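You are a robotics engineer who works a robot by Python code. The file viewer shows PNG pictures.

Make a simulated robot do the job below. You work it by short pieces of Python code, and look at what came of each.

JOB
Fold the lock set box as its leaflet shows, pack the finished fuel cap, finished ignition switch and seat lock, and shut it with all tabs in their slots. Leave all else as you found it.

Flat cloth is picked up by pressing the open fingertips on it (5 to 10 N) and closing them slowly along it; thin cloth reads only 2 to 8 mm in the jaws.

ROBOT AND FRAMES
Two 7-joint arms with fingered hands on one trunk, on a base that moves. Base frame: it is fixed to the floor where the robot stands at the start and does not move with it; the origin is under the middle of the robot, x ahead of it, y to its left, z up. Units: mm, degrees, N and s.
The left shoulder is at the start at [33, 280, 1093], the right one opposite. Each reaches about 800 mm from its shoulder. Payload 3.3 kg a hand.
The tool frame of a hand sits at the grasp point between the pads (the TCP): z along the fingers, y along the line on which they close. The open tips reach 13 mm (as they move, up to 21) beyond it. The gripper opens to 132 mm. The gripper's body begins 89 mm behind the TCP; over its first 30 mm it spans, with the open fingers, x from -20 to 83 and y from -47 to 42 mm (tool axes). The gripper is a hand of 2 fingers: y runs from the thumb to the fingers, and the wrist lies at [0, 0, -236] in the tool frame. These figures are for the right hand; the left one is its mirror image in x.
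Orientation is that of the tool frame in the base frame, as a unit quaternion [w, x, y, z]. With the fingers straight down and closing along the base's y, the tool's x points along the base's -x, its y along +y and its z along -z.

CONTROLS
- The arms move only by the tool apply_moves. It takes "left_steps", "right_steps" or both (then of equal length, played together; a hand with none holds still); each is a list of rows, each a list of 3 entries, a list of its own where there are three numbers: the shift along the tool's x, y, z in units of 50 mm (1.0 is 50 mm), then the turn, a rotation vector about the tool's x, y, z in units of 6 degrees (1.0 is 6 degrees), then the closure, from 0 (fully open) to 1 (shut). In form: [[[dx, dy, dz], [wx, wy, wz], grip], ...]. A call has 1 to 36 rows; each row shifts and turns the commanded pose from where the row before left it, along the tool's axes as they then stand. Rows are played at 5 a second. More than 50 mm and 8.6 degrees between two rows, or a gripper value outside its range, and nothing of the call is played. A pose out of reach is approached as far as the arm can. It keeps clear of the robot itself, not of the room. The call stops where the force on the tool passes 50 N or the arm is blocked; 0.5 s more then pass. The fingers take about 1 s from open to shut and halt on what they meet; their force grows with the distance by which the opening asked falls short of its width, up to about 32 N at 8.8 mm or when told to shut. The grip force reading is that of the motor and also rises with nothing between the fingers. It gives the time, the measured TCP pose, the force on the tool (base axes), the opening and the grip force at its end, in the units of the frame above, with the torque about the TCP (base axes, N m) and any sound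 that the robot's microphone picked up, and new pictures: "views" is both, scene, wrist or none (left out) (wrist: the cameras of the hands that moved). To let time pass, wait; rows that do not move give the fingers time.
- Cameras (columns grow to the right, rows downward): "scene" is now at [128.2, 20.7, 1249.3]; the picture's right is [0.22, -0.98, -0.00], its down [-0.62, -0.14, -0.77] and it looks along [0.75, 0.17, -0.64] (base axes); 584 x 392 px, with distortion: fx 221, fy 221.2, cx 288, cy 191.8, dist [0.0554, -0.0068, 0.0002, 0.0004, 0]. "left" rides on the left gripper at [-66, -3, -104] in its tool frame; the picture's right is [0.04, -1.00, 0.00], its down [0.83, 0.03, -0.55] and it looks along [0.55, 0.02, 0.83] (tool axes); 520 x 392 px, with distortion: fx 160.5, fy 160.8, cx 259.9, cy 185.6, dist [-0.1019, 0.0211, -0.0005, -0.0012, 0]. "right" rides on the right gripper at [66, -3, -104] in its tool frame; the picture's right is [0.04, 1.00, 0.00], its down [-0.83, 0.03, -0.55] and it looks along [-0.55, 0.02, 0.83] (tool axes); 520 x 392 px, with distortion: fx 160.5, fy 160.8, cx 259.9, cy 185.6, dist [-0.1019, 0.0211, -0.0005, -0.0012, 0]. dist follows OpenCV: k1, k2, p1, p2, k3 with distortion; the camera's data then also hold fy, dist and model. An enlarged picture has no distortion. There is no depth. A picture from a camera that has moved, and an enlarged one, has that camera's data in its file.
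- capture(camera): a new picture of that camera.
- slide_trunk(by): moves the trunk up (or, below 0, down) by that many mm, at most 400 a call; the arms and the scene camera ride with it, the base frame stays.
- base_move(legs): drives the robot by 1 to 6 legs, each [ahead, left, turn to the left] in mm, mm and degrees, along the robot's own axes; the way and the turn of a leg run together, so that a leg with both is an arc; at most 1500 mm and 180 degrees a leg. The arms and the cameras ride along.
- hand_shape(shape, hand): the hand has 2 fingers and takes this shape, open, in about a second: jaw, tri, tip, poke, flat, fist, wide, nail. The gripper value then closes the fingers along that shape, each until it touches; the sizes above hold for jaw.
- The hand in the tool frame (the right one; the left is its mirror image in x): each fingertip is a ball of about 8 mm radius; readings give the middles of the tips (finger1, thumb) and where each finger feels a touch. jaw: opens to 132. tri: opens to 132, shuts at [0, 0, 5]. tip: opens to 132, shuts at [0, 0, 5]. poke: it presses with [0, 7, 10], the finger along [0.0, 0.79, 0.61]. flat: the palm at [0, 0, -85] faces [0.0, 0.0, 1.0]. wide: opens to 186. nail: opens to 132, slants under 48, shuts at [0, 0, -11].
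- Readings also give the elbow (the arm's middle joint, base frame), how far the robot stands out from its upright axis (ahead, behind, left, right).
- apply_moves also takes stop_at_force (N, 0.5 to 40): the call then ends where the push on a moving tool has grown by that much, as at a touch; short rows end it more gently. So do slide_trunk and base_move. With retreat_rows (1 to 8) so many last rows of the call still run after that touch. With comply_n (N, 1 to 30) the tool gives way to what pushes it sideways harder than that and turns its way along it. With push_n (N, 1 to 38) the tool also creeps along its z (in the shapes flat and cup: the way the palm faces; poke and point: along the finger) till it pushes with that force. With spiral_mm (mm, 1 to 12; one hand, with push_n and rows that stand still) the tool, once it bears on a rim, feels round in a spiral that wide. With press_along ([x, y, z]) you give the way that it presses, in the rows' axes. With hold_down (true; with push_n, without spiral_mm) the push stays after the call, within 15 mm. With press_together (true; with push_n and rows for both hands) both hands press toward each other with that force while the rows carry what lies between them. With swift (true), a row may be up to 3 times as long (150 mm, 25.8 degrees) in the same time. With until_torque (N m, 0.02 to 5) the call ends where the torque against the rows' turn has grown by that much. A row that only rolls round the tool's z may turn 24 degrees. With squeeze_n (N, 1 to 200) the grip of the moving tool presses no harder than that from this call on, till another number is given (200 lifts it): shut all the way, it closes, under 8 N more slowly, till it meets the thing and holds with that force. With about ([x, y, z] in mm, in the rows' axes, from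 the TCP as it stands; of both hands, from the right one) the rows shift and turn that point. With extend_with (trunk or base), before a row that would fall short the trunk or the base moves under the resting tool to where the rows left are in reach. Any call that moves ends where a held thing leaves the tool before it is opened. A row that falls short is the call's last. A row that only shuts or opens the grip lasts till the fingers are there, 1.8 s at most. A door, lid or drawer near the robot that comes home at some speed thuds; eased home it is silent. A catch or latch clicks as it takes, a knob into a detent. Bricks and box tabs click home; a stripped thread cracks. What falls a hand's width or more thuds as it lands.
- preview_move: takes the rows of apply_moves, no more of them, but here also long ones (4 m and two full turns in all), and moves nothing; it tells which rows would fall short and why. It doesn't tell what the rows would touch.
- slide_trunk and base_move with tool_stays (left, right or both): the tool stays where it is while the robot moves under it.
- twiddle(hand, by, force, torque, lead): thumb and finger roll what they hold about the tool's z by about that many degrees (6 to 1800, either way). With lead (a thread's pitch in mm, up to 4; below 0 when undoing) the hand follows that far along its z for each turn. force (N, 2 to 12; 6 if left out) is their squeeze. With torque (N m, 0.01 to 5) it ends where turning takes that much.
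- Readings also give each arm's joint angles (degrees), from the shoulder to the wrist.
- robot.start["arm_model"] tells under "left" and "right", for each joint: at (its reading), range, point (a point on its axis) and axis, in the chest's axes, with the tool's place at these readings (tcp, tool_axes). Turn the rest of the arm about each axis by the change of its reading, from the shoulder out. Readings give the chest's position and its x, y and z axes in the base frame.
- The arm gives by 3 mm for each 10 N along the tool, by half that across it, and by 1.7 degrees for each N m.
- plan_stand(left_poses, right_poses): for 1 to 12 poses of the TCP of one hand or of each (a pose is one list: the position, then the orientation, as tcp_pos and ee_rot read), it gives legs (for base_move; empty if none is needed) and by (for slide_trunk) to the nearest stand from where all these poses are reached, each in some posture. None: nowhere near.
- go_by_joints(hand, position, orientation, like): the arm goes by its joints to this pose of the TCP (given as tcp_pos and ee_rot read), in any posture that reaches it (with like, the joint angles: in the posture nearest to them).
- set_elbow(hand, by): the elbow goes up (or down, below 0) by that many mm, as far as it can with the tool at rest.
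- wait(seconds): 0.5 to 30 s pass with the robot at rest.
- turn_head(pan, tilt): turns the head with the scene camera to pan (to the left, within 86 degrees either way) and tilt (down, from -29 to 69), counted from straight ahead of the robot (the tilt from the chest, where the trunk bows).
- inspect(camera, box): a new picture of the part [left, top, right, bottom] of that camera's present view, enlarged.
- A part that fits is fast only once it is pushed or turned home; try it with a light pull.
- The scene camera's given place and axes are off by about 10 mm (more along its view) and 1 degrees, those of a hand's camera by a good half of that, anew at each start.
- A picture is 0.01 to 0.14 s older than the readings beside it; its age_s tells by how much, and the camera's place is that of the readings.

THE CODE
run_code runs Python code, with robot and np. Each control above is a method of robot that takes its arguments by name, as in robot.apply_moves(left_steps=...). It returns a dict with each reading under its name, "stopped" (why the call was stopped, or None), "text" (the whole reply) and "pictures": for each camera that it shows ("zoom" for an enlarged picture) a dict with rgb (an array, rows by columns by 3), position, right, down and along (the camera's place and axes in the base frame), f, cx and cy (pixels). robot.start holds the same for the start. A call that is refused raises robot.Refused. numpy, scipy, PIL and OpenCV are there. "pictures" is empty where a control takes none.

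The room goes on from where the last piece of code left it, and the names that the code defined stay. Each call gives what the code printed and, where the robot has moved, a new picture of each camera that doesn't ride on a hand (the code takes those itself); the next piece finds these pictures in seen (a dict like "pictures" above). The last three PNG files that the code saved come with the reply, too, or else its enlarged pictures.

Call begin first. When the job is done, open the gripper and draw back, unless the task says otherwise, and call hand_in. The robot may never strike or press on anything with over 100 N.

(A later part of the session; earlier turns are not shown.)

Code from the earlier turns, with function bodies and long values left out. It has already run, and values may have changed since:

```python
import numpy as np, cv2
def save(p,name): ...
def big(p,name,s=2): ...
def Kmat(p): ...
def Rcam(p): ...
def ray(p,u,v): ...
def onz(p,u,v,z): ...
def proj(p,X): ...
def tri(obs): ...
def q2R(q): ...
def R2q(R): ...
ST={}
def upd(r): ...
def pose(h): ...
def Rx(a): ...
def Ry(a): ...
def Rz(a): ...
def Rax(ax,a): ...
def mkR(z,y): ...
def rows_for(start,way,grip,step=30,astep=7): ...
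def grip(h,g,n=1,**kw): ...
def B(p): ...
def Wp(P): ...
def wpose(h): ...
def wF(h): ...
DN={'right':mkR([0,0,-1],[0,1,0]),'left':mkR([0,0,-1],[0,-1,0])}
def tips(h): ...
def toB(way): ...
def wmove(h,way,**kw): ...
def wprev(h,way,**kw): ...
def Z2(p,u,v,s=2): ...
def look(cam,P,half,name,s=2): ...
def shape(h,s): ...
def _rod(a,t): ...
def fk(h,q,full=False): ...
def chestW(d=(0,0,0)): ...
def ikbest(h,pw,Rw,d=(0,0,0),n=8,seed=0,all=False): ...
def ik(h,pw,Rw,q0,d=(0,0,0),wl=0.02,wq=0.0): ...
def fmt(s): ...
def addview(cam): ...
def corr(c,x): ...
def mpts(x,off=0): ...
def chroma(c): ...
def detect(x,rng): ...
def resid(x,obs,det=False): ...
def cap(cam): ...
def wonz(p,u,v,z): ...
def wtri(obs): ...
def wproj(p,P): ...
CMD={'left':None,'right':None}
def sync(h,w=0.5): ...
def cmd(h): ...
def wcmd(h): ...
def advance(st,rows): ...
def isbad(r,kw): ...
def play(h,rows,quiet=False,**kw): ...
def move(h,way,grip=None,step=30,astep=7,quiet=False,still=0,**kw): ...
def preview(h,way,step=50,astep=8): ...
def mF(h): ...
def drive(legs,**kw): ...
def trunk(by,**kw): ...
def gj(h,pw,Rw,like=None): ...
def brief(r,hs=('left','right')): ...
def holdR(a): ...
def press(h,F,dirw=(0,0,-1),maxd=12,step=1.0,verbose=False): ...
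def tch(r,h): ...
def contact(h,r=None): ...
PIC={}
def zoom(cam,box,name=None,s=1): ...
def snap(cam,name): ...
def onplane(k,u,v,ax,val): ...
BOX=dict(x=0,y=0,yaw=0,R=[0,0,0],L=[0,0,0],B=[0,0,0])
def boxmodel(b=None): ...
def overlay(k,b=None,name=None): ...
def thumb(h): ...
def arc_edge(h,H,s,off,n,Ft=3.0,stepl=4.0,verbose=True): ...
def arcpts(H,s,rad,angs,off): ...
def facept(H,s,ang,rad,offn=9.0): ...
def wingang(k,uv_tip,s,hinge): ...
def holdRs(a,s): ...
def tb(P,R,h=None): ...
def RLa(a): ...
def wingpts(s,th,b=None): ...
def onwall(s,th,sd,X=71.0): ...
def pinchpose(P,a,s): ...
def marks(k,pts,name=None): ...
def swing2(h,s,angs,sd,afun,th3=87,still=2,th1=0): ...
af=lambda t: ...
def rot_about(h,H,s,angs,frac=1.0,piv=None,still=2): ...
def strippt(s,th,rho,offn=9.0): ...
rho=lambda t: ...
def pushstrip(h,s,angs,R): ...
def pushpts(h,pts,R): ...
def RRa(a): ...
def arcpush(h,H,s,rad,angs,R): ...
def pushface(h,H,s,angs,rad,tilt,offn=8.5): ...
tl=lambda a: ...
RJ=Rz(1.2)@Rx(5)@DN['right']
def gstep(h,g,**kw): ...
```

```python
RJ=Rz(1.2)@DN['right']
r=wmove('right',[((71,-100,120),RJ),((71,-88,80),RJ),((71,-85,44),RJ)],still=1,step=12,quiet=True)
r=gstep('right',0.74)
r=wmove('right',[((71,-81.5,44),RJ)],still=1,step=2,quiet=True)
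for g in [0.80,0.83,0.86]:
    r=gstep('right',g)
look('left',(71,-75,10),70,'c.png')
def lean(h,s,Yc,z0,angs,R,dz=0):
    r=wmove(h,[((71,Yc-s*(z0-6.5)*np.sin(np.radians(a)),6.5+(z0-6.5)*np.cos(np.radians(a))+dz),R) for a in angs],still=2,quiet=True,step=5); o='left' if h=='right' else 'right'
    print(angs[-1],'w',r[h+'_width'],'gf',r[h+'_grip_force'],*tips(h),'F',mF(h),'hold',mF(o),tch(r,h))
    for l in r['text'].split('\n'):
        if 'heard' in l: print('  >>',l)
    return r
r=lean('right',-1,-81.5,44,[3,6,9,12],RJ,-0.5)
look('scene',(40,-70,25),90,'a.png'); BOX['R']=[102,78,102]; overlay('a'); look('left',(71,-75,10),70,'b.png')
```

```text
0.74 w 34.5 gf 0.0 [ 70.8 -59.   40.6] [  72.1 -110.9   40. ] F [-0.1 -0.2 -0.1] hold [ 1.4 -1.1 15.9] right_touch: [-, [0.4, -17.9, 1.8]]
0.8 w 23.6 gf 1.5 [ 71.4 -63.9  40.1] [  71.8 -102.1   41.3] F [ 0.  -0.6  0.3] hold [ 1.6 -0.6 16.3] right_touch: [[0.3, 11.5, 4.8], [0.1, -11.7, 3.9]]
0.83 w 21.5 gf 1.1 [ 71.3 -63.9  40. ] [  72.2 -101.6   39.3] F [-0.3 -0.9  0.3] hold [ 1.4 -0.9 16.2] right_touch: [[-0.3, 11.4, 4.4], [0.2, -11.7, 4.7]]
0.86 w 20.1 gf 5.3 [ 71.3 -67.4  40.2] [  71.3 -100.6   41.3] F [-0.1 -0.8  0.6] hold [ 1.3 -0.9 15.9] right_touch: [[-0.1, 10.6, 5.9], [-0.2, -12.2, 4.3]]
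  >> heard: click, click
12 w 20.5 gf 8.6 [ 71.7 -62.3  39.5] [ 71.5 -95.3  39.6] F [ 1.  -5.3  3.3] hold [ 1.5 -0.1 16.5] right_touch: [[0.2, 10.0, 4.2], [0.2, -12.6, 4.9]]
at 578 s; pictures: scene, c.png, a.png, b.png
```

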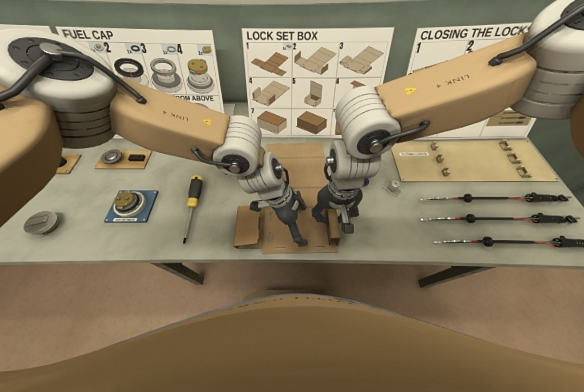

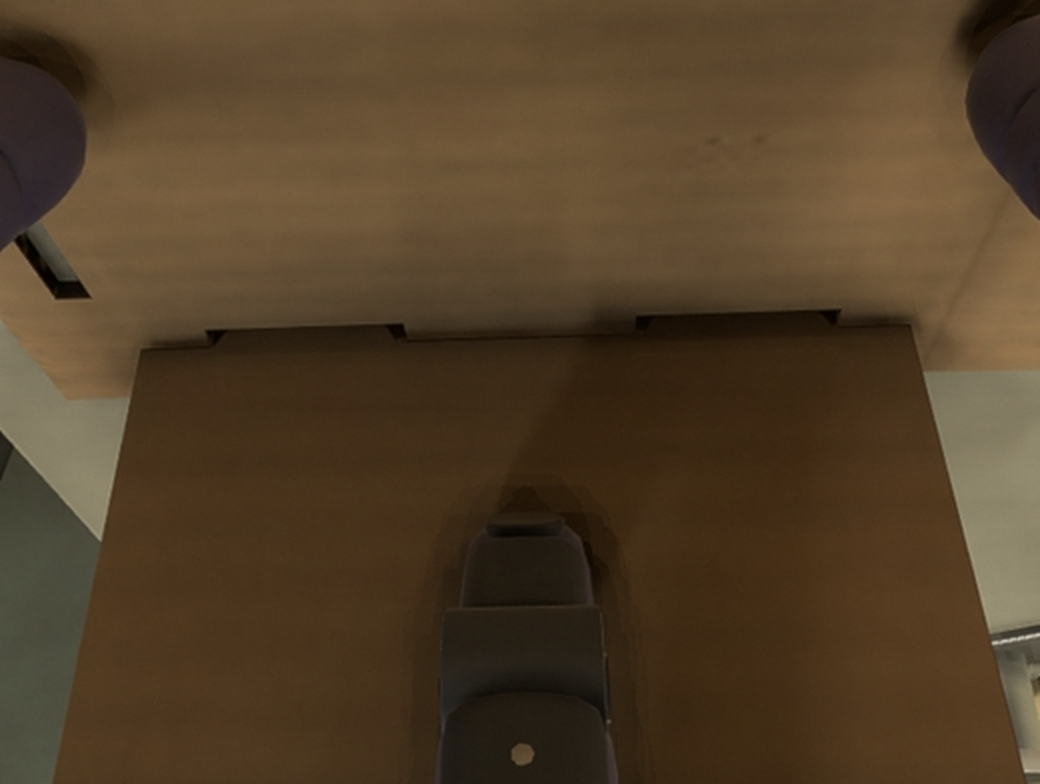

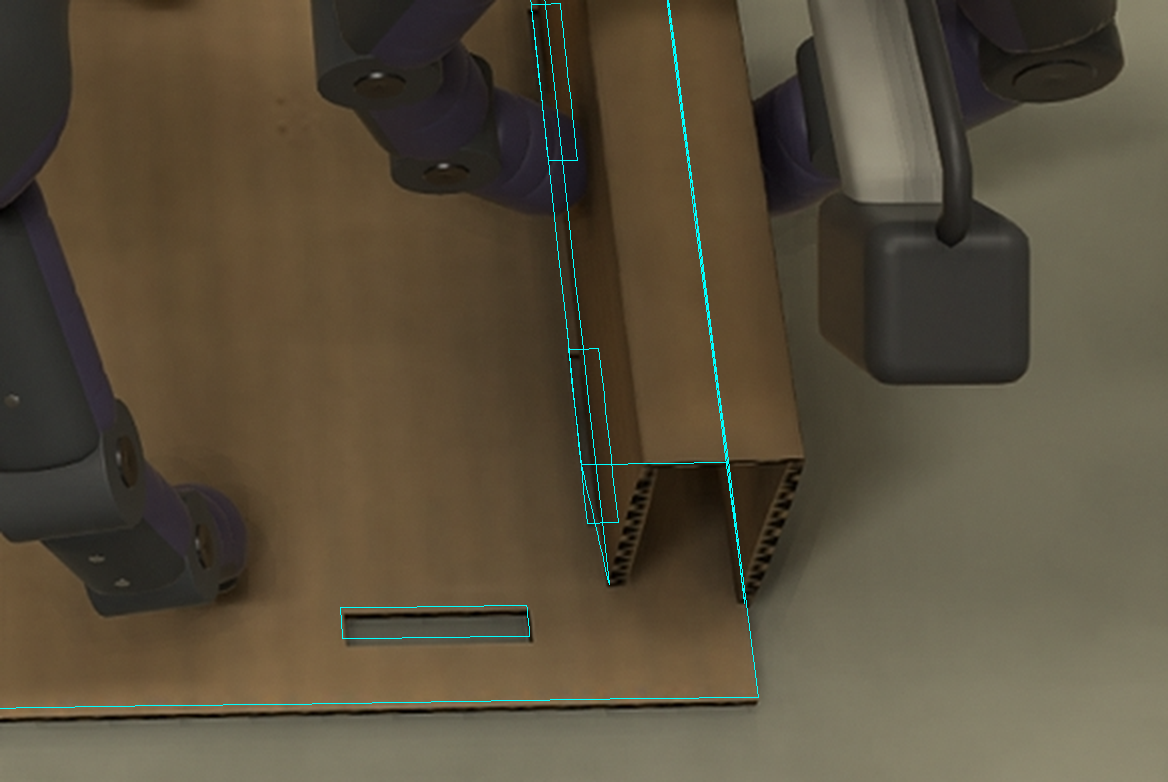

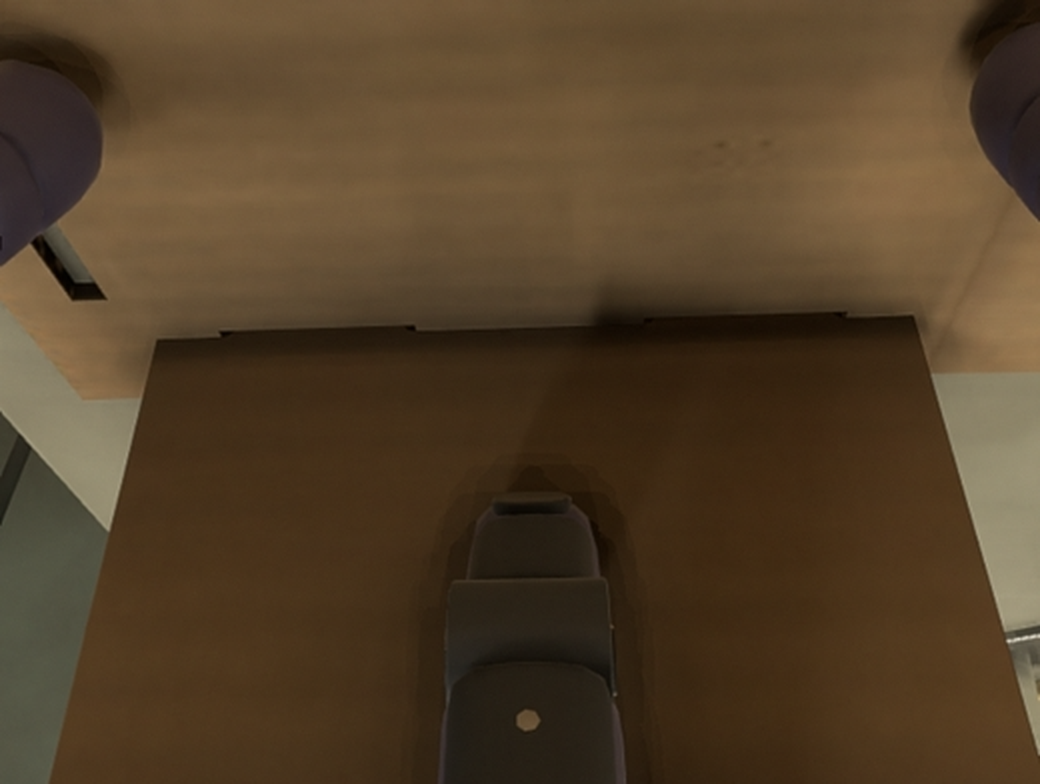

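```python
for angs in [[15,18],[21,24],[27,30],[33,36]]:
    r=lean('right',-1,-81.5,44,angs,RJ,1.0)
    if np.linalg.norm(mF('right'))>12: break
r=upd(robot.wait(seconds=3)); print(mF('right'))
look('scene',(40,-70,25),90,'a.png'); BOX['R']=[114,66,114]; overlay('a'); look('left',(71,-75,10),70,'b.png'); look('right',(25,-75,30),50,'c.png')
```

```text
18 w 20.5 gf 7.3 [ 71.8 -61.2  41.1] [ 73.9 -96.9  39.7] F [ 1.3 -8.1  3.3] hold [ 0.9  1.3 17. ] right_touch: [[-0.2, 8.5, 4.1], [0.2, -14.9, 5.0]]
24 w 20.6 gf 8.3 [ 72.  -57.9  40.6] [ 74.2 -93.7  39.3] F [ 0.2 -9.8  5.5] hold [ 0.8  1.5 16.2] right_touch: [[0.1, 8.4, 3.5], [0.2, -13.9, 5.2]]
30 w 20.6 gf 8.5 [ 73.  -54.3  39.7] [ 75.1 -90.1  38.4] F [ -1.1 -10.4   6.9] hold [ 1.1  2.5 16.6] right_touch: [[0.6, 8.2, 3.6], [-0.1, -14.4, 6.3]]
[-1.4 -9.9  6.9]
at 584 s; pictures: scene, a.png, b.png, c.png
```

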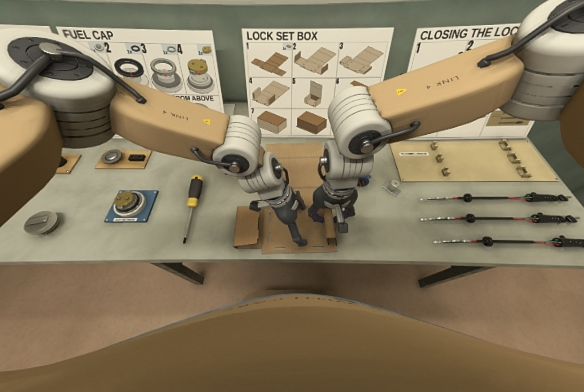

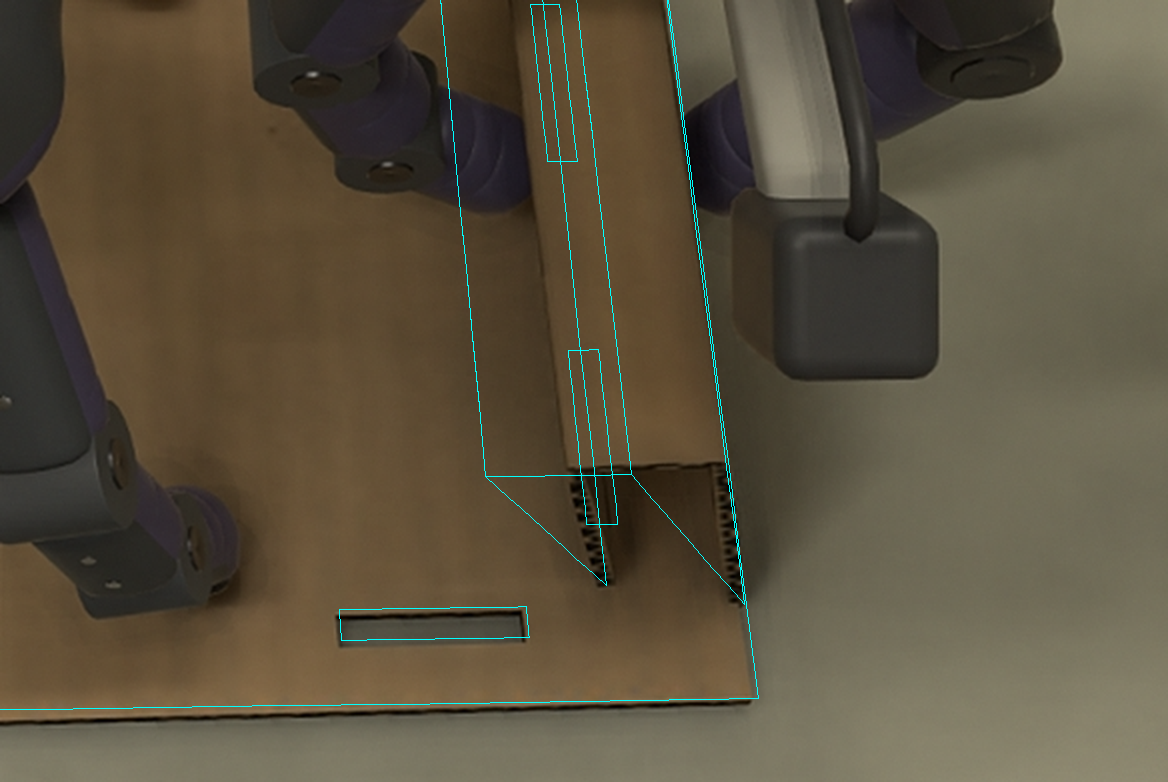

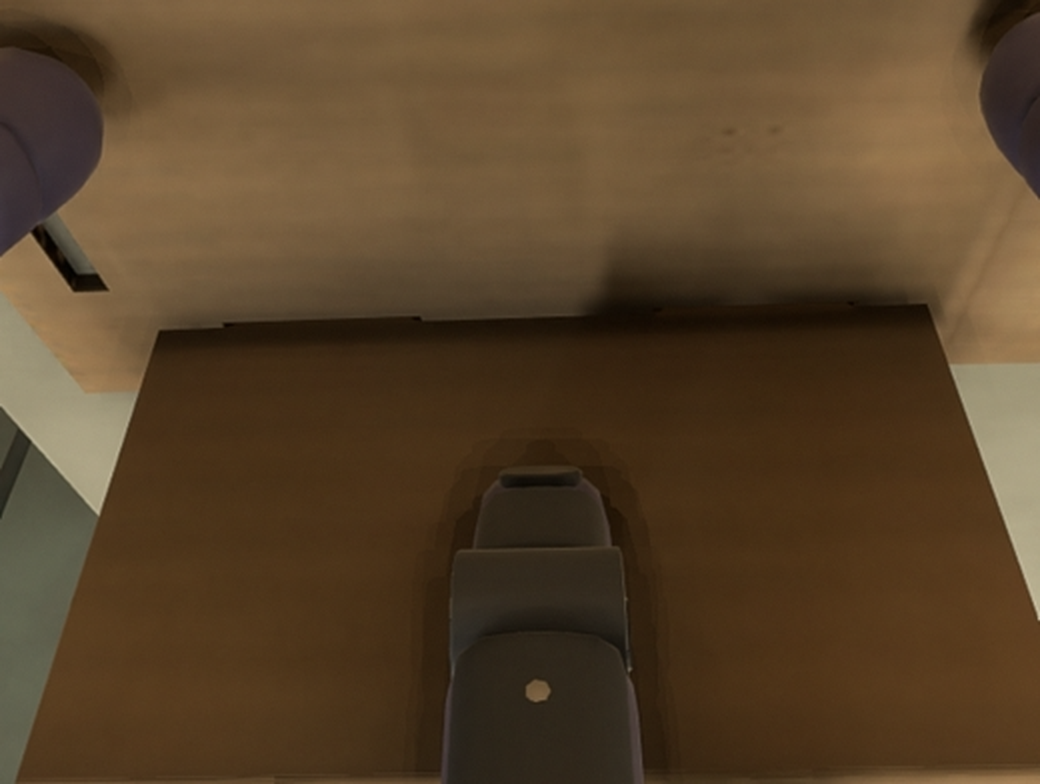

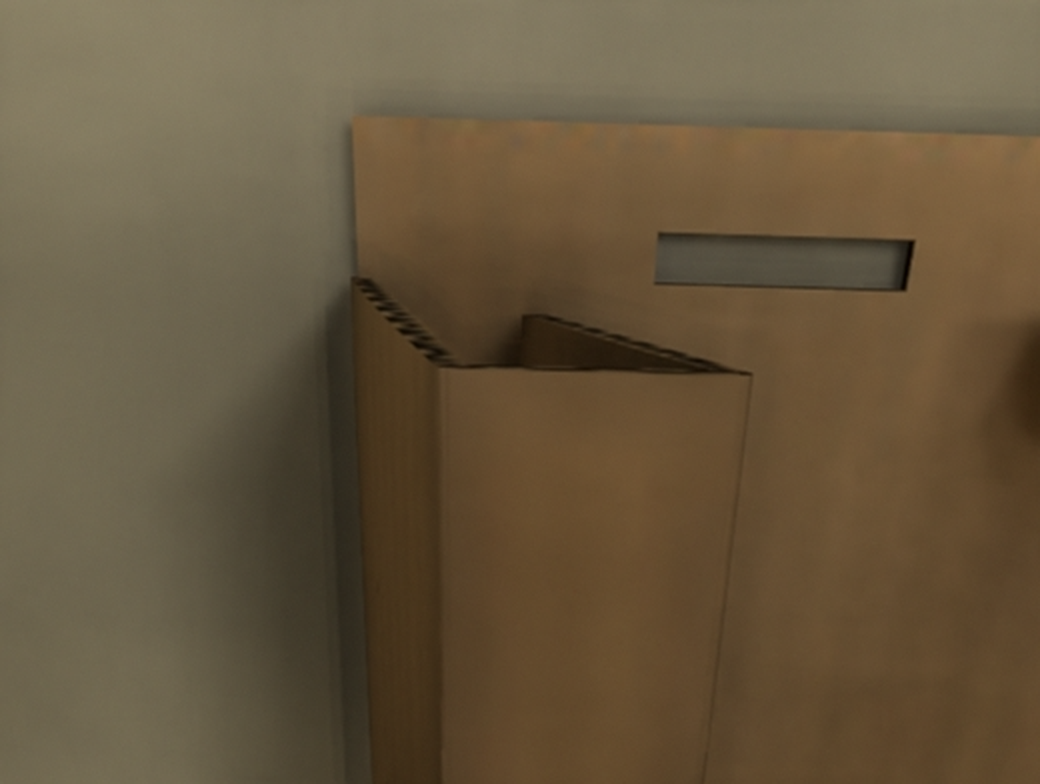

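```python
r=upd(robot.wait(seconds=4))
r=lean('right',-1,-81.5,44,[27,24,21,18,15,12,9,6,4],RJ,-0.5)
r=upd(robot.wait(seconds=1))
for g in [0.83,0.80,0.77,0.73,0.68,0.6]:
    r=gstep('right',g)
r=upd(robot.wait(seconds=2))
look('scene',(40,-70,25),90,'a.png'); BOX['R']=[90,90,90]; overlay('a'); look('left',(71,-75,10),70,'b.png')
```

```text
4 w 19.3 gf 3.0 [ 72.  -59.1  40.5] [ 72.2 -94.4  40.7] F [0.3 1.6 1.3] hold [ 1.4  0.3 16.5] right_touch: [[-0.2, 13.1, 5.6], [0.1, -9.9, 5.3]]
  >> heard: click, click, click, click
0.83 w 22.3 gf 0.1 [ 71.9 -60.   39.9] [ 72.9 -97.8  41.2] F [0.4 0.2 0.6] hold [ 1.   0.9 16.4] right_touch: [[-0.7, 12.2, 4.6], [0.1, -10.8, 4.5]]
0.8 w 26.4 gf 0.1 [ 72.5 -57.3  39.1] [  72.8 -100.1   40.8] F [ 0.2 -0.1  0.1] hold [ 1.4  0.6 16.6] 
0.77 w 29.4 gf 0.0 [ 71.7 -55.8  39. ] [  71.9 -103.    40.1] F [ 0.1 -0.1 -0. ] hold [ 1.1  0.5 16.2] 
0.73 w 34.6 gf 0.0 [ 70.8 -53.3  38.9] [  72.7 -104.8   39.3] F [-0.2 -0.2  0.1] hold [ 1.1  0.7 15.8] 
0.68 w 40.4 gf 0.1 [ 70.8 -50.   38.9] [  72.4 -107.6   39.7] F [-0.3 -0.1 -0.1] hold [ 1.9  0.8 17. ] 
0.6 w 51.7 gf 0.1 [ 71.2 -45.2  38.7] [  72.5 -113.5   39.2] F [ 0.1  0.  -0. ] hold [ 1.4  0.7 16.7]
at 601 s; pictures: scene, a.png, b.png
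```

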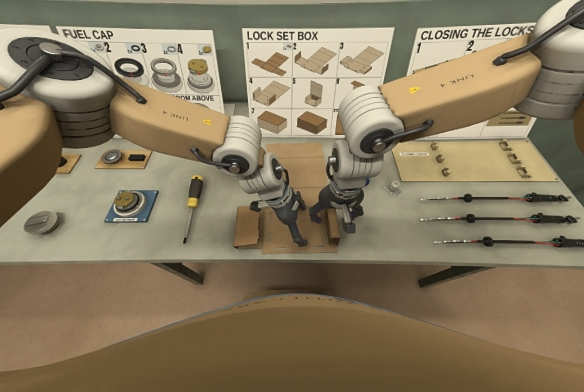

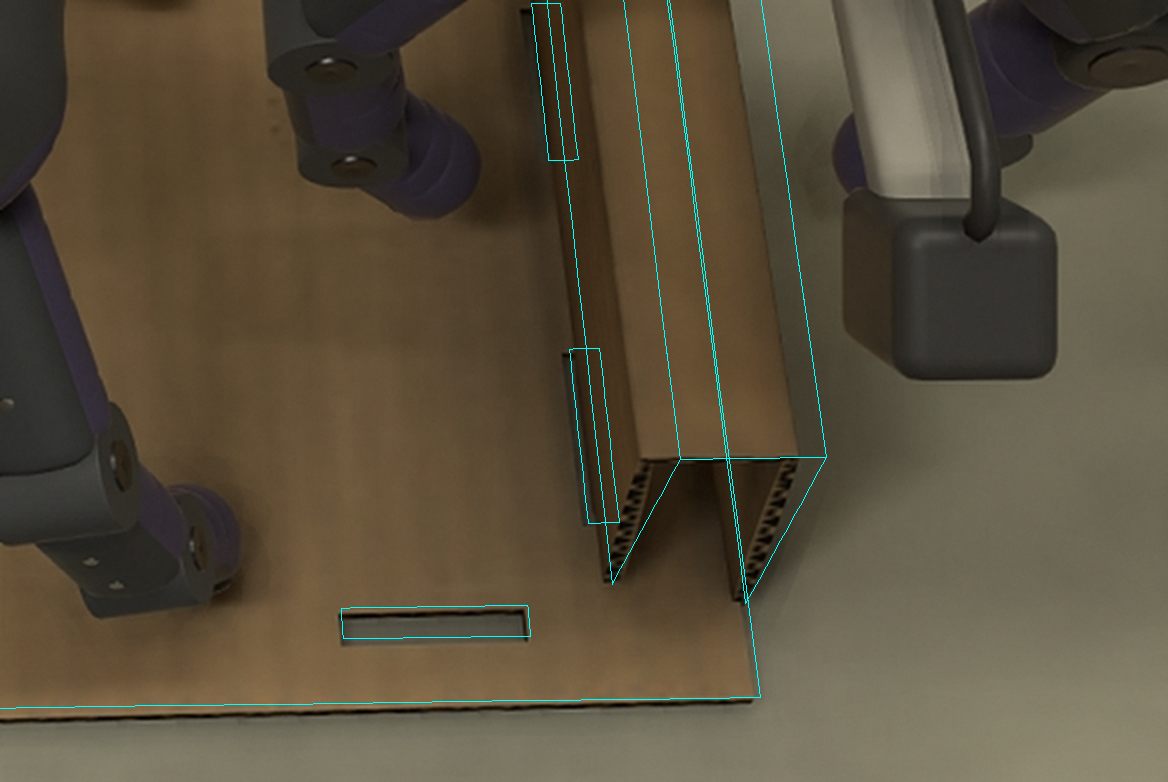

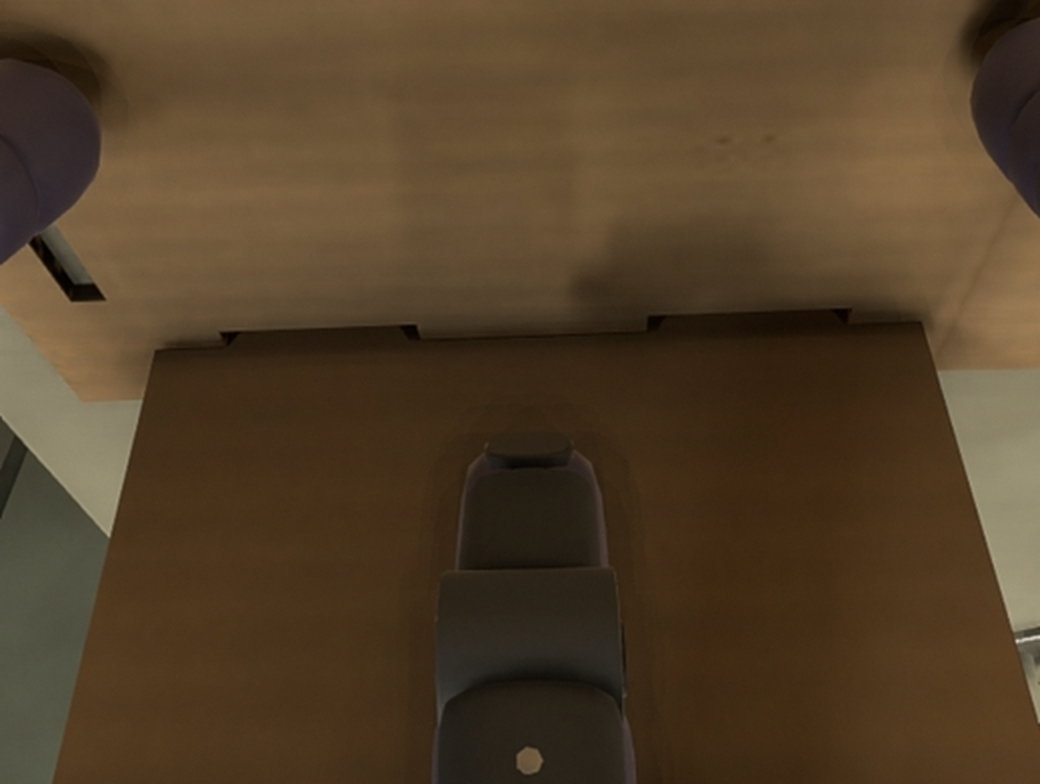

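```python
BOX.update(y=2.6)
p,R=wcmd('right'); print(p)
r=wmove('right',[((71,-82,60),RJ)],still=1,quiet=True)
for y in [-92,-95,-97,-99,-101,-103]:
    r=wmove('right',[((71,y,60),RJ)],still=3,quiet=True,step=1.5); print(y,tips('right')[0],mF('right'),tch(r,'right'),[l for l in r['text'].split('\n') if 'heard' in l])
    if mF('right')[1]>2.0: break
look('scene',(40,-70,25),90,'b.png'); overlay('b')
r=wmove('right',[((71,-82,60),RJ)],still=3,quiet=True,step=2); print([l for l in r['text'].split('\n') if 'heard' in l])
look('scene',(40,-70,25),90,'a.png'); overlay('a')
```

```text
[ 71.  -78.9  43.4]
-92 [ 69.5 -58.2  54.3] [-0.2  0.1  0.4]  []
-95 [ 70.1 -59.7  54.6] [0.1 0.5 0.1]  []
-97 [ 71.5 -62.7  53.5] [-0.  -0.   0.2]  []
-99 [ 71.3 -63.2  54.3] [ 0.1 -0.1  0.1]  []
-101 [ 70.9 -66.6  54.7] [ 0.1 -0.   0.1]  []
-103 [ 71.6 -67.8  54.5] [ 0.1 -0.4  0. ]  []
[]
at 612 s; pictures: scene, b.png, a.png
```

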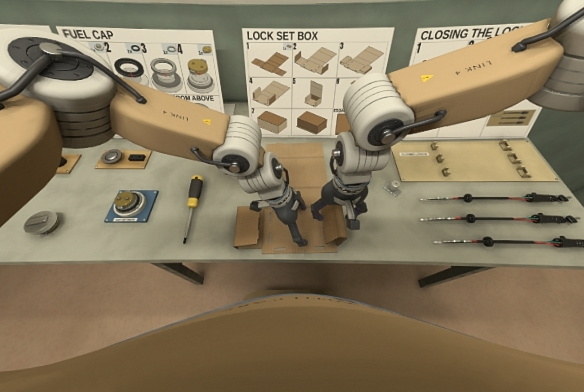

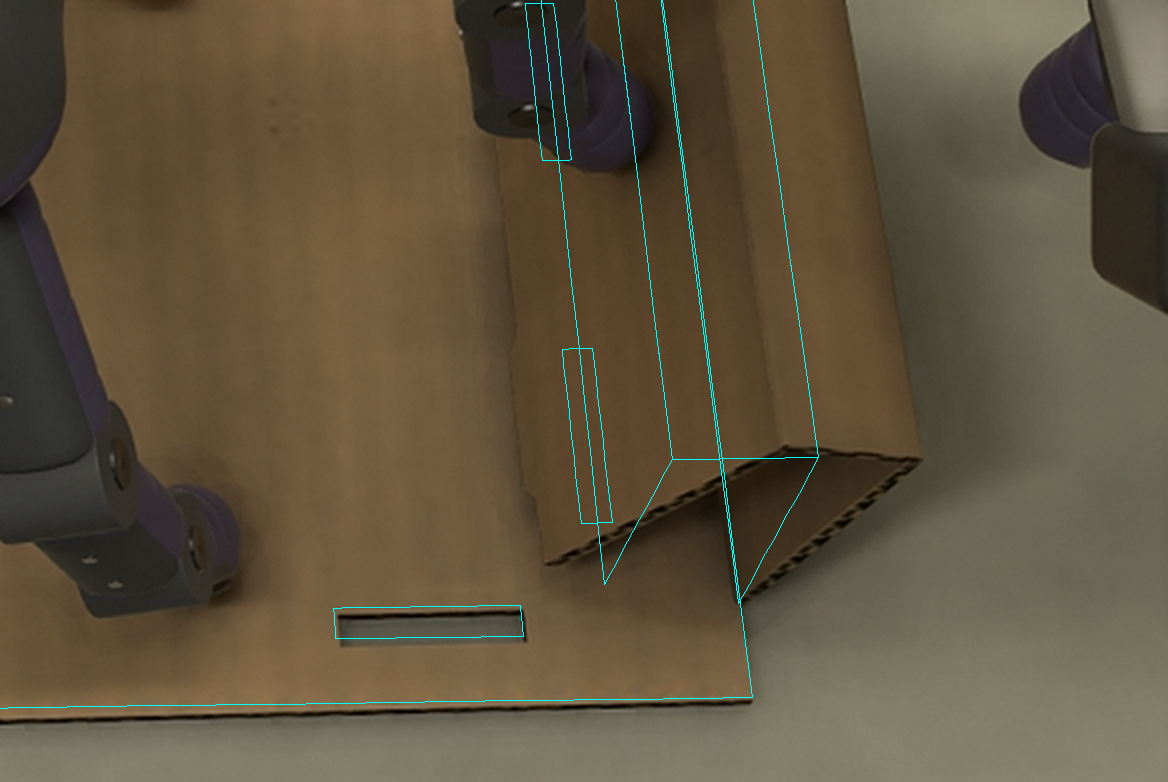

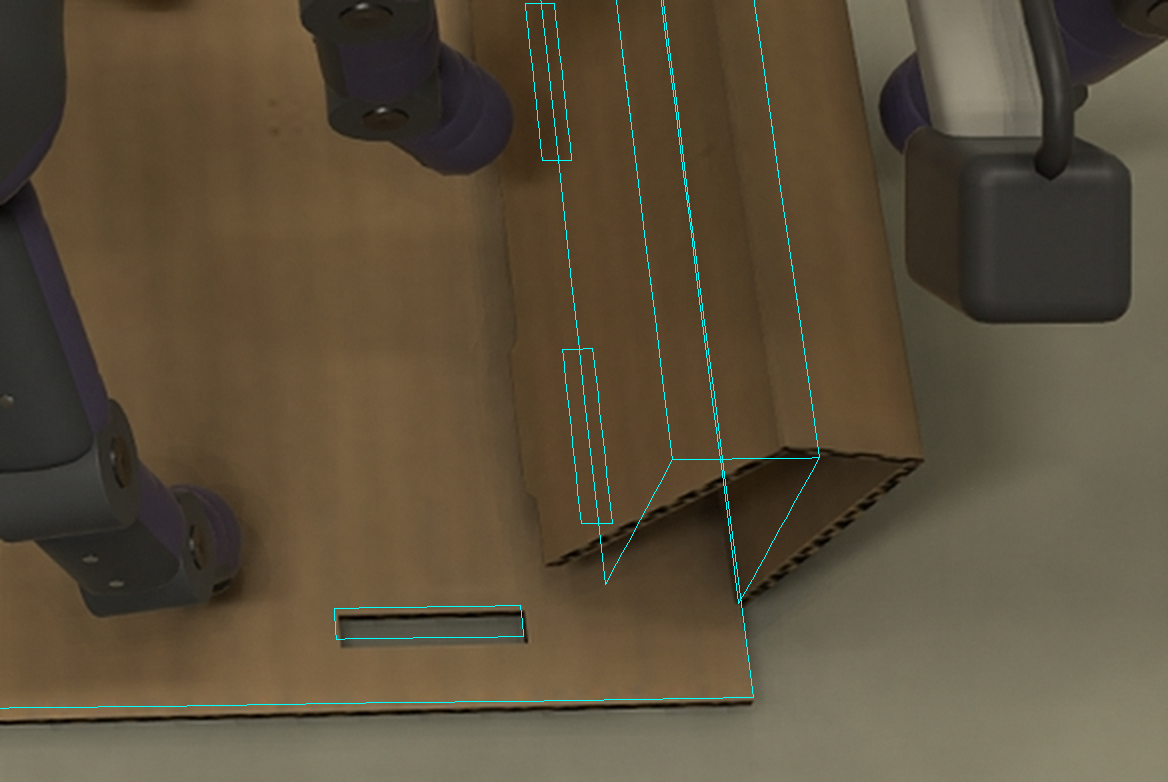

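```python
def heard(r): return [l for l in r['text'].split('\n') if 'heard' in l]
r=wmove('right',[((71,-84,44),RJ)],still=1,step=6,quiet=True)
r=gstep('right',0.74)
r=wmove('right',[((71,-80,44),RJ)],still=1,step=2,quiet=True)
for g in [0.80,0.83,0.86]:
    r=gstep('right',g)
r=wmove('right',[((71,-74,43.5),RJ)],still=1,step=2,quiet=True); print(heard(r),*tips('right'),mF('right'))
r=gstep('right',0.82)
for y,z in [(-69,43.5),(-65,43),(-61,42.5),(-58,42),(-55,41.3),(-52,40.7)]:
    r=wmove('right',[((71,y,z),RJ)],still=2,step=1.5,quiet=True); print(y,heard(r),*tips('right'),mF('right'),ST['right_grip_force'],tch(r,'right'))
    if tips('right')[1][1]>-80 or np.linalg.norm(mF('right'))>11: break
look('scene',(40,-70,25),90,'a.png'); BOX['R']=[114,66,114]; overlay('a'); look('left',(71,-75,10),70,'b.png')
```

```text
0.74 w 34.0 gf 0.1 [ 68.9 -58.6  39.8] [  70.8 -111.1   40.7] F [ 0.   0.  -0.3] hold [ 0.9  0.7 16.6] 
R t 617.4 W [ 71.3 -79.4  45.4] z [-0.0, 0.0, -1.0] y [-0.02, 1.0, 0.0] F [ 0.1 -0.9  0.2] w 26.8 gf 0.0 J [92, 6, -114, 102, -66, -4, 95] tips [ 69.7 -58.4  40.8] [  71.4 -103.7   40.5]
   > left_touch: [[-5.1, 46.6, 14.1], [-5.0, -53.7, 12.7]]
   > stopped in row 3 (right hand): the held thing left the tool; the commanded pose is now the measured one
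0.8 w 26.8 gf 0.0 [ 69.7 -58.4  40.8] [  71.4 -103.7   40.5] F [ 0.1 -0.9  0.2] hold [ 0.3  0.7 17.2] 
0.83 w 17.2 gf 1.4 [ 70.9 -64.5  40.9] [ 71.5 -96.7  41.3] F [-0.1 -0.8  0. ] hold [0.  0.4 2.4] right_touch: [-, [0.1, -10.1, 4.1]]
0.86 w 19.2 gf 0.0 [ 70.7 -62.8  40.5] [ 71.  -98.1  40.4] F [ 0.2 -0.7  0.1] hold [-0.6  0.6  1.4] right_touch: [-, [0.1, -10.8, 3.8]]
[] [ 69.  -56.7  38.5] [ 69.3 -92.   38.4] [ 0.2 -0.8  0.2]
0.82 w 24.6 gf 0.0 [ 69.3 -54.1  38. ] [ 70.4 -94.7  38.1] F [-0.2 -0.6  0.1] hold [0.7 0.9 1.6] right_touch: [-, [-0.1, -12.5, 5.0]]
-69 [] [ 70.6 -50.1  37.4] [ 71.8 -90.6  37.5] [-0.2 -1.3  0.8] 0.0 right_touch: [-, [0.1, -13.4, 6.6]]
-65 [] [ 69.7 -47.7  37.3] [ 70.8 -88.3  37.4] [ 0.1 -1.9 -0. ] 0.1 right_touch: [-, [0.9, -13.8, 6.4]]
-61 [] [ 69.7 -42.3  36. ] [ 71.2 -81.6  35.9] [-0.2 -1.6  1.1] 0.0 right_touch: [-, [0.8, -12.9, 6.8]]
-58 [] [ 69.9 -38.9  36.7] [ 70.7 -79.6  36.8] [ 0.1 -1.4  0.2] 0.0 right_touch: [-, [0.5, -14.1, 7.2]]
at 628 s; pictures: scene, a.png, b.png
```

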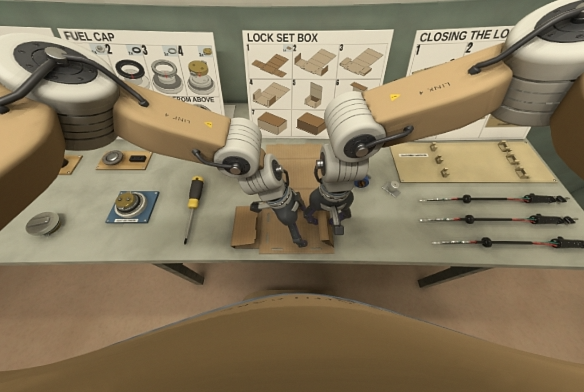

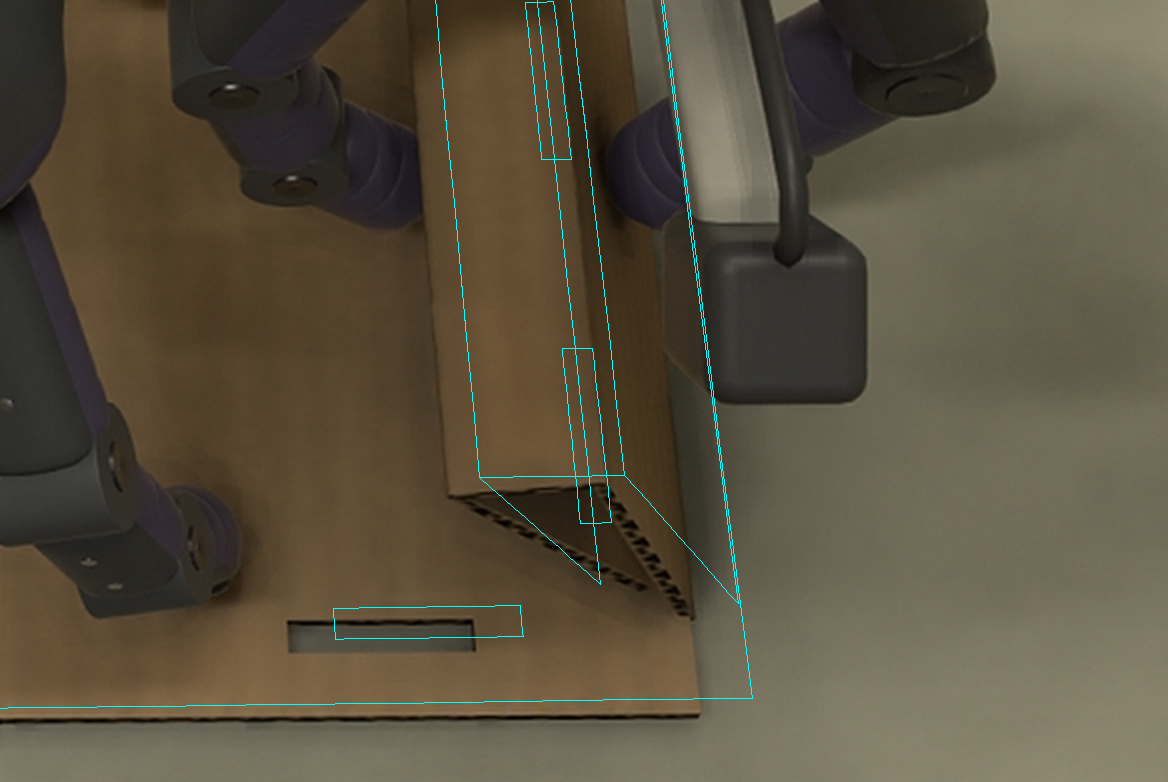

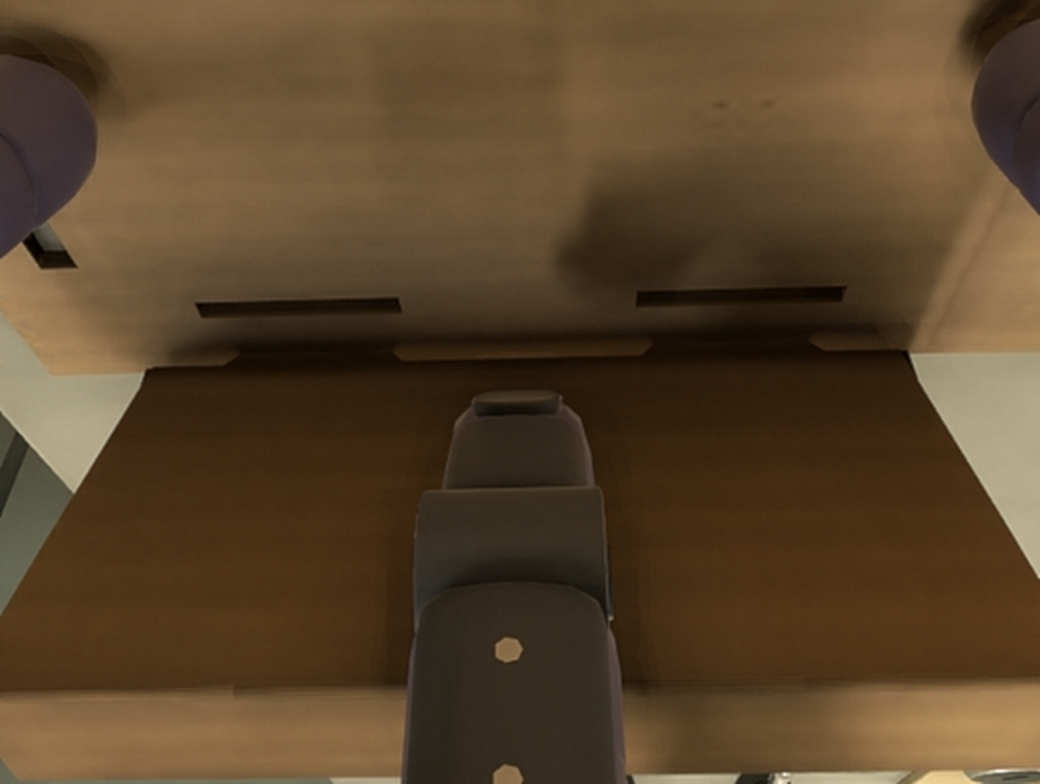

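```python
CMD['left']=None
r=press('left',19,step=1.5)
print(wonz(*Z2(PIC['a'],699,713),3),wonz(*Z2(PIC['a'],20,717),3), onplane('a',607,484,0,13),onplane('a',452,496,0,13),onplane('a',648,588,0,16))
BOX.update(y=11.0,x=-2.0,yaw=0.3)
p,R=wcmd('right')
for dy,dz in [(3,-1),(6,-2)]:
    r=wmove('right',[(p+[0,dy,dz],R)],still=2,step=1.5,quiet=True); print(dy,heard(r),*tips('right'),mF('right'),mF('left'),ST['right_grip_force'],tch(r,'right'))
look('scene',(40,-60,25),90,'a.png'); BOX['R']=[117,72,116]; overlay('a')
```

```text
L t 634.1 W [72.6 -5.1 16.5] z [-0.02, -0.38, -0.92] y [-1.0, -0.01, 0.02] F [ 0.1  5.1 19.6] w 85.4 gf 0.0 J [87, 0, -121, 90, -37, -2, -2] tips [21.7 -6.9 13. ] [123.4  -7.   11. ]
   > left_touch: [[-5.1, 53.5, 13.6], [-5.1, -57.3, 11.6]]
   > right_touch: [-, [-0.2, -13.9, 6.0]]
[ -1.3 -86.3   3. ] [-2.6 14.   3. ] [ 13.  -65.6  61.4] [ 13.  -45.   56.2] [ 16.  -79.6   7.8]
3 [] [ 68.3 -35.3  35.8] [ 69.3 -75.3  35.8] [ 0.5 -1.7  0.5] [ 0.   4.7 18.7] 0.1 right_touch: [-, [-0.3, -14.3, 8.3]]
6 [] [ 68.8 -33.3  35.3] [ 69.8 -73.3  35.3] [ 0.4 -1.9 -0.2] [-0.4  5.4 19.8] 0.0 right_touch: [-, [-0.5, -15.7, 8.1]]
at 636 s; pictures: scene, a.png
```

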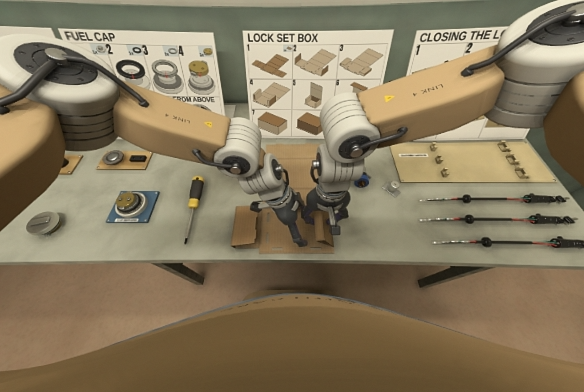

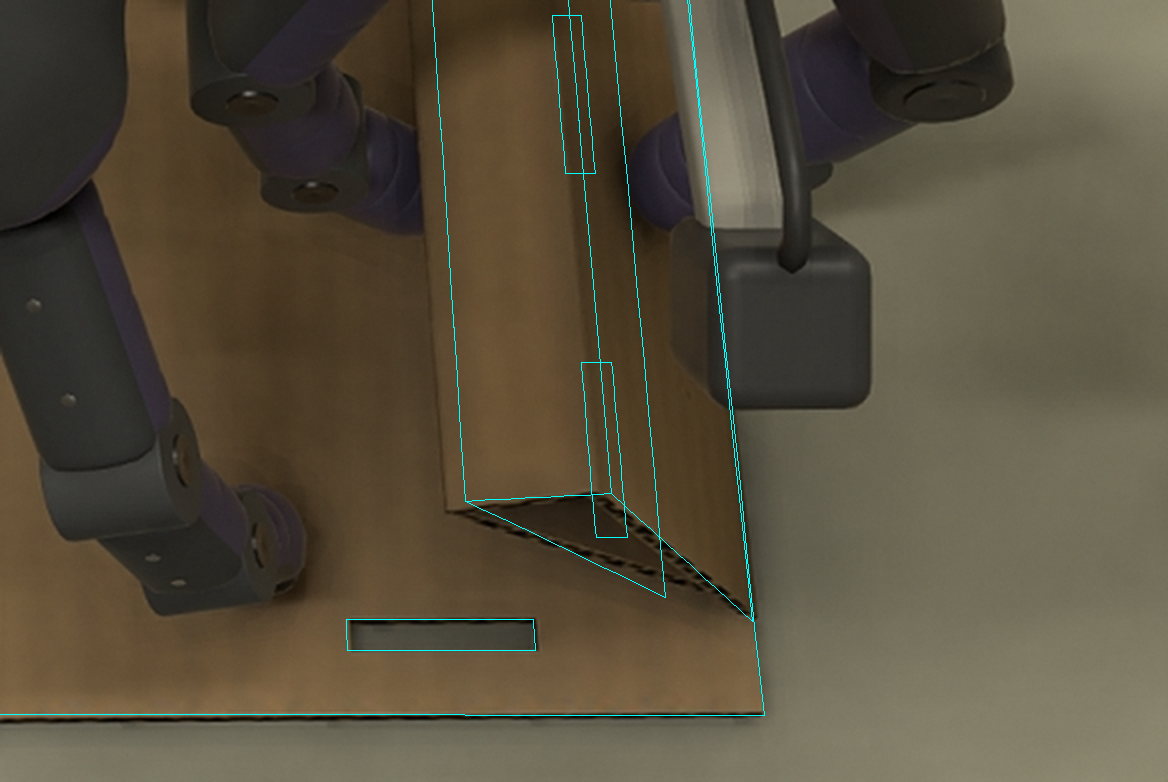

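```python
r=upd(robot.wait(seconds=6))
p,R=wcmd('right'); print(p)
r=gstep('right',0.74)
r=wmove('right',[((71,-62,43),R),((71,-70,45),R)],still=2,step=2,quiet=True); print(heard(r),*tips('right'),mF('right'),mF('left'))
r=gstep('right',0.6)
r=upd(robot.wait(seconds=2)); print(heard(r))
look('scene',(40,-60,25),90,'a.png'); BOX['R']=[94,86,94]; overlay('a'); look('left',(71,-65,10),70,'b.png')
```

```text
[ 71. -52.  40.]
0.74 w 35.3 gf 0.0 [ 68.1 -27.8  35.2] [ 69.6 -80.4  35.5] F [-0.1 -0.8  0.7] hold [-0.5  4.5 18.6] right_touch: [-, [0.2, -20.7, 6.9]]
[] [ 68.6 -45.6  39.9] [ 70.  -96.5  41.4] [-0.1  0.   0. ] [-1.   4.4 19. ]
0.6 w 52.5 gf 0.0 [ 69.6 -36.2  40.5] [  70.6 -106.1   41.1] F [0.3 0.1 0. ] hold [-0.6  4.1 18.9] 
[]
at 650 s; pictures: scene, a.png, b.png
```

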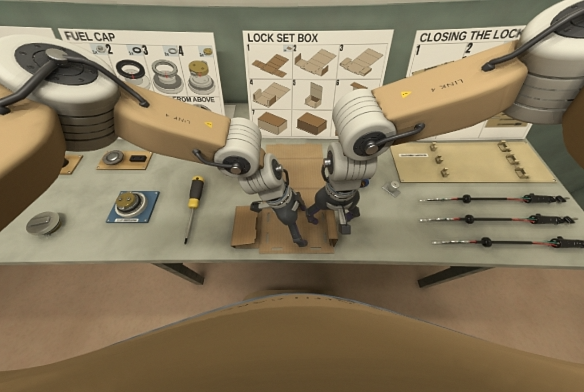

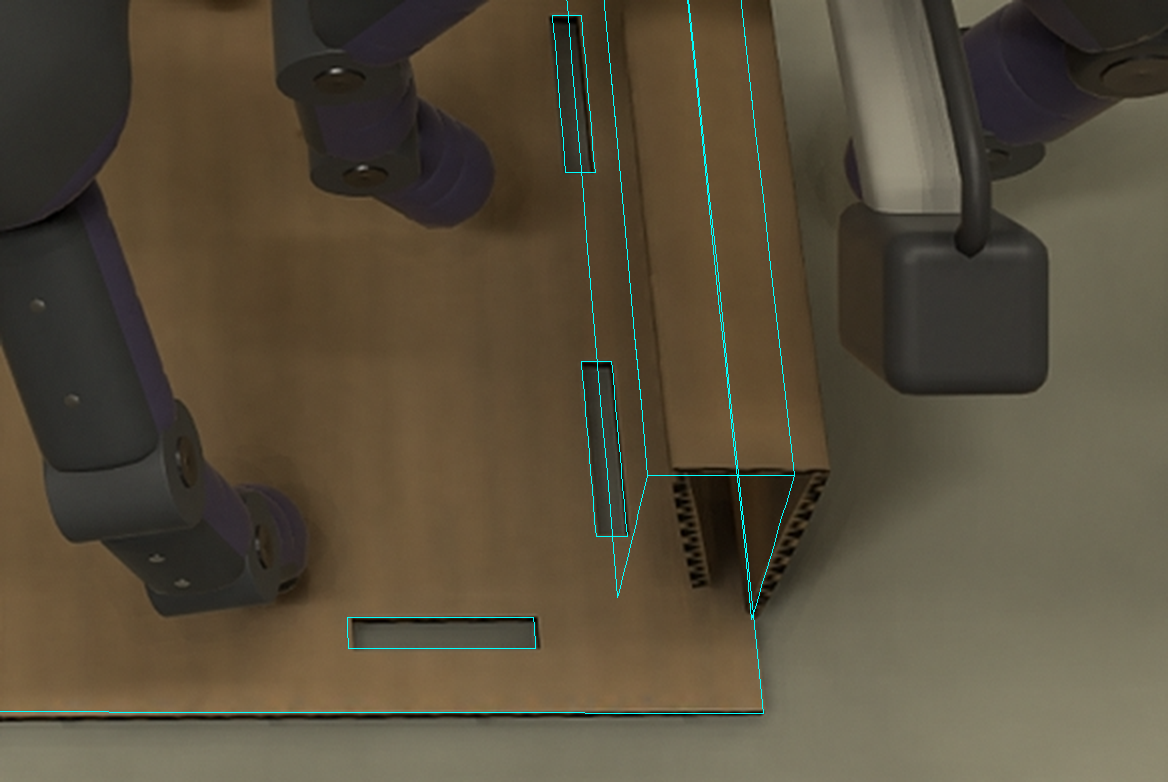

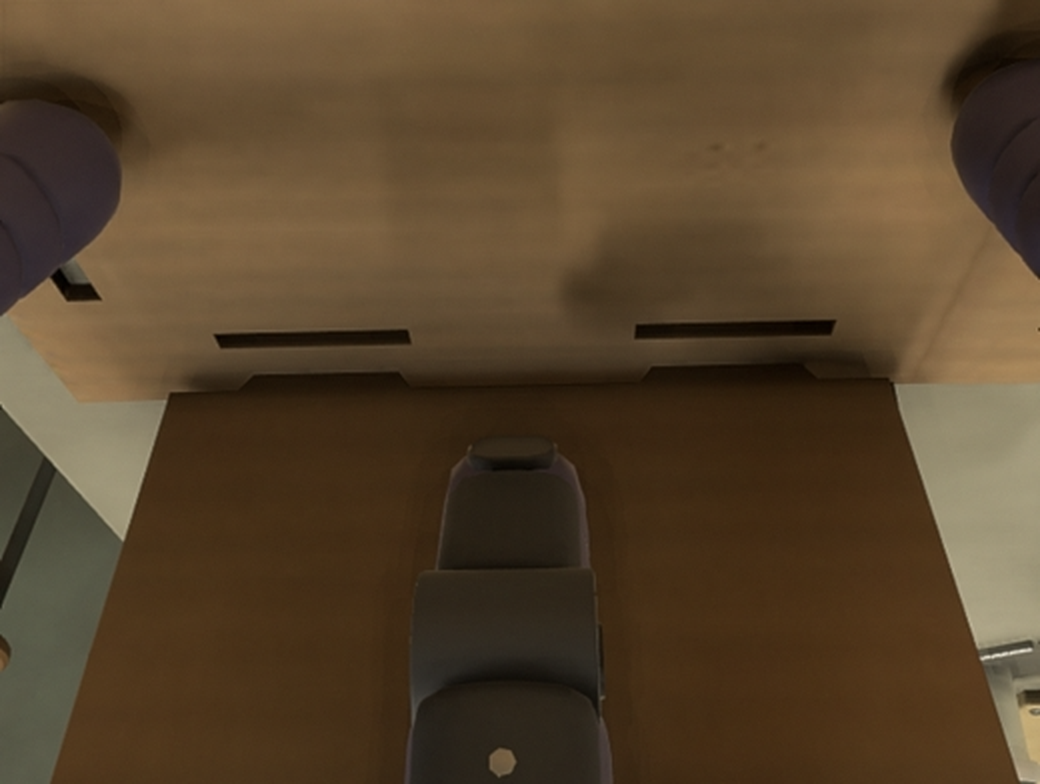

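```python
r=wmove('right',[((70,-72,64),RJ)],still=1,quiet=True,step=8)
for y in [-92,-98,-104,-109]:
    r=wmove('right',[((70,y,65),RJ)],still=2,quiet=True,step=2); print(y,tips('right')[0],mF('right'),tch(r,'right'),heard(r))
look('scene',(40,-60,25),90,'b.png'); overlay('b')
r=wmove('right',[((70,-75,65),RJ)],still=3,quiet=True,step=2); print(heard(r))
look('scene',(40,-60,25),90,'a.png'); overlay('a'); look('left',(71,-65,10),70,'c.png')
```

```text
-92 [ 69.  -59.2  59.9] [-0.   0.   0.1] right_touch: [[0.4, 26.9, 5.6], -] []
-98 [ 69.6 -64.7  59.7] [-0.1  0.3  0.3] right_touch: [[0.5, 27.5, 6.7], -] []
-104 [ 70.  -70.3  59.4] [0.3 0.4 0.9] right_touch: [[0.2, 27.7, 8.3], -] []
-109 [ 70.1 -75.   58.3] [-0.   1.   0.7] right_touch: [[-0.1, 28.2, 7.6], -] []
[]
at 662 s; pictures: scene, b.png, a.png, c.png
```

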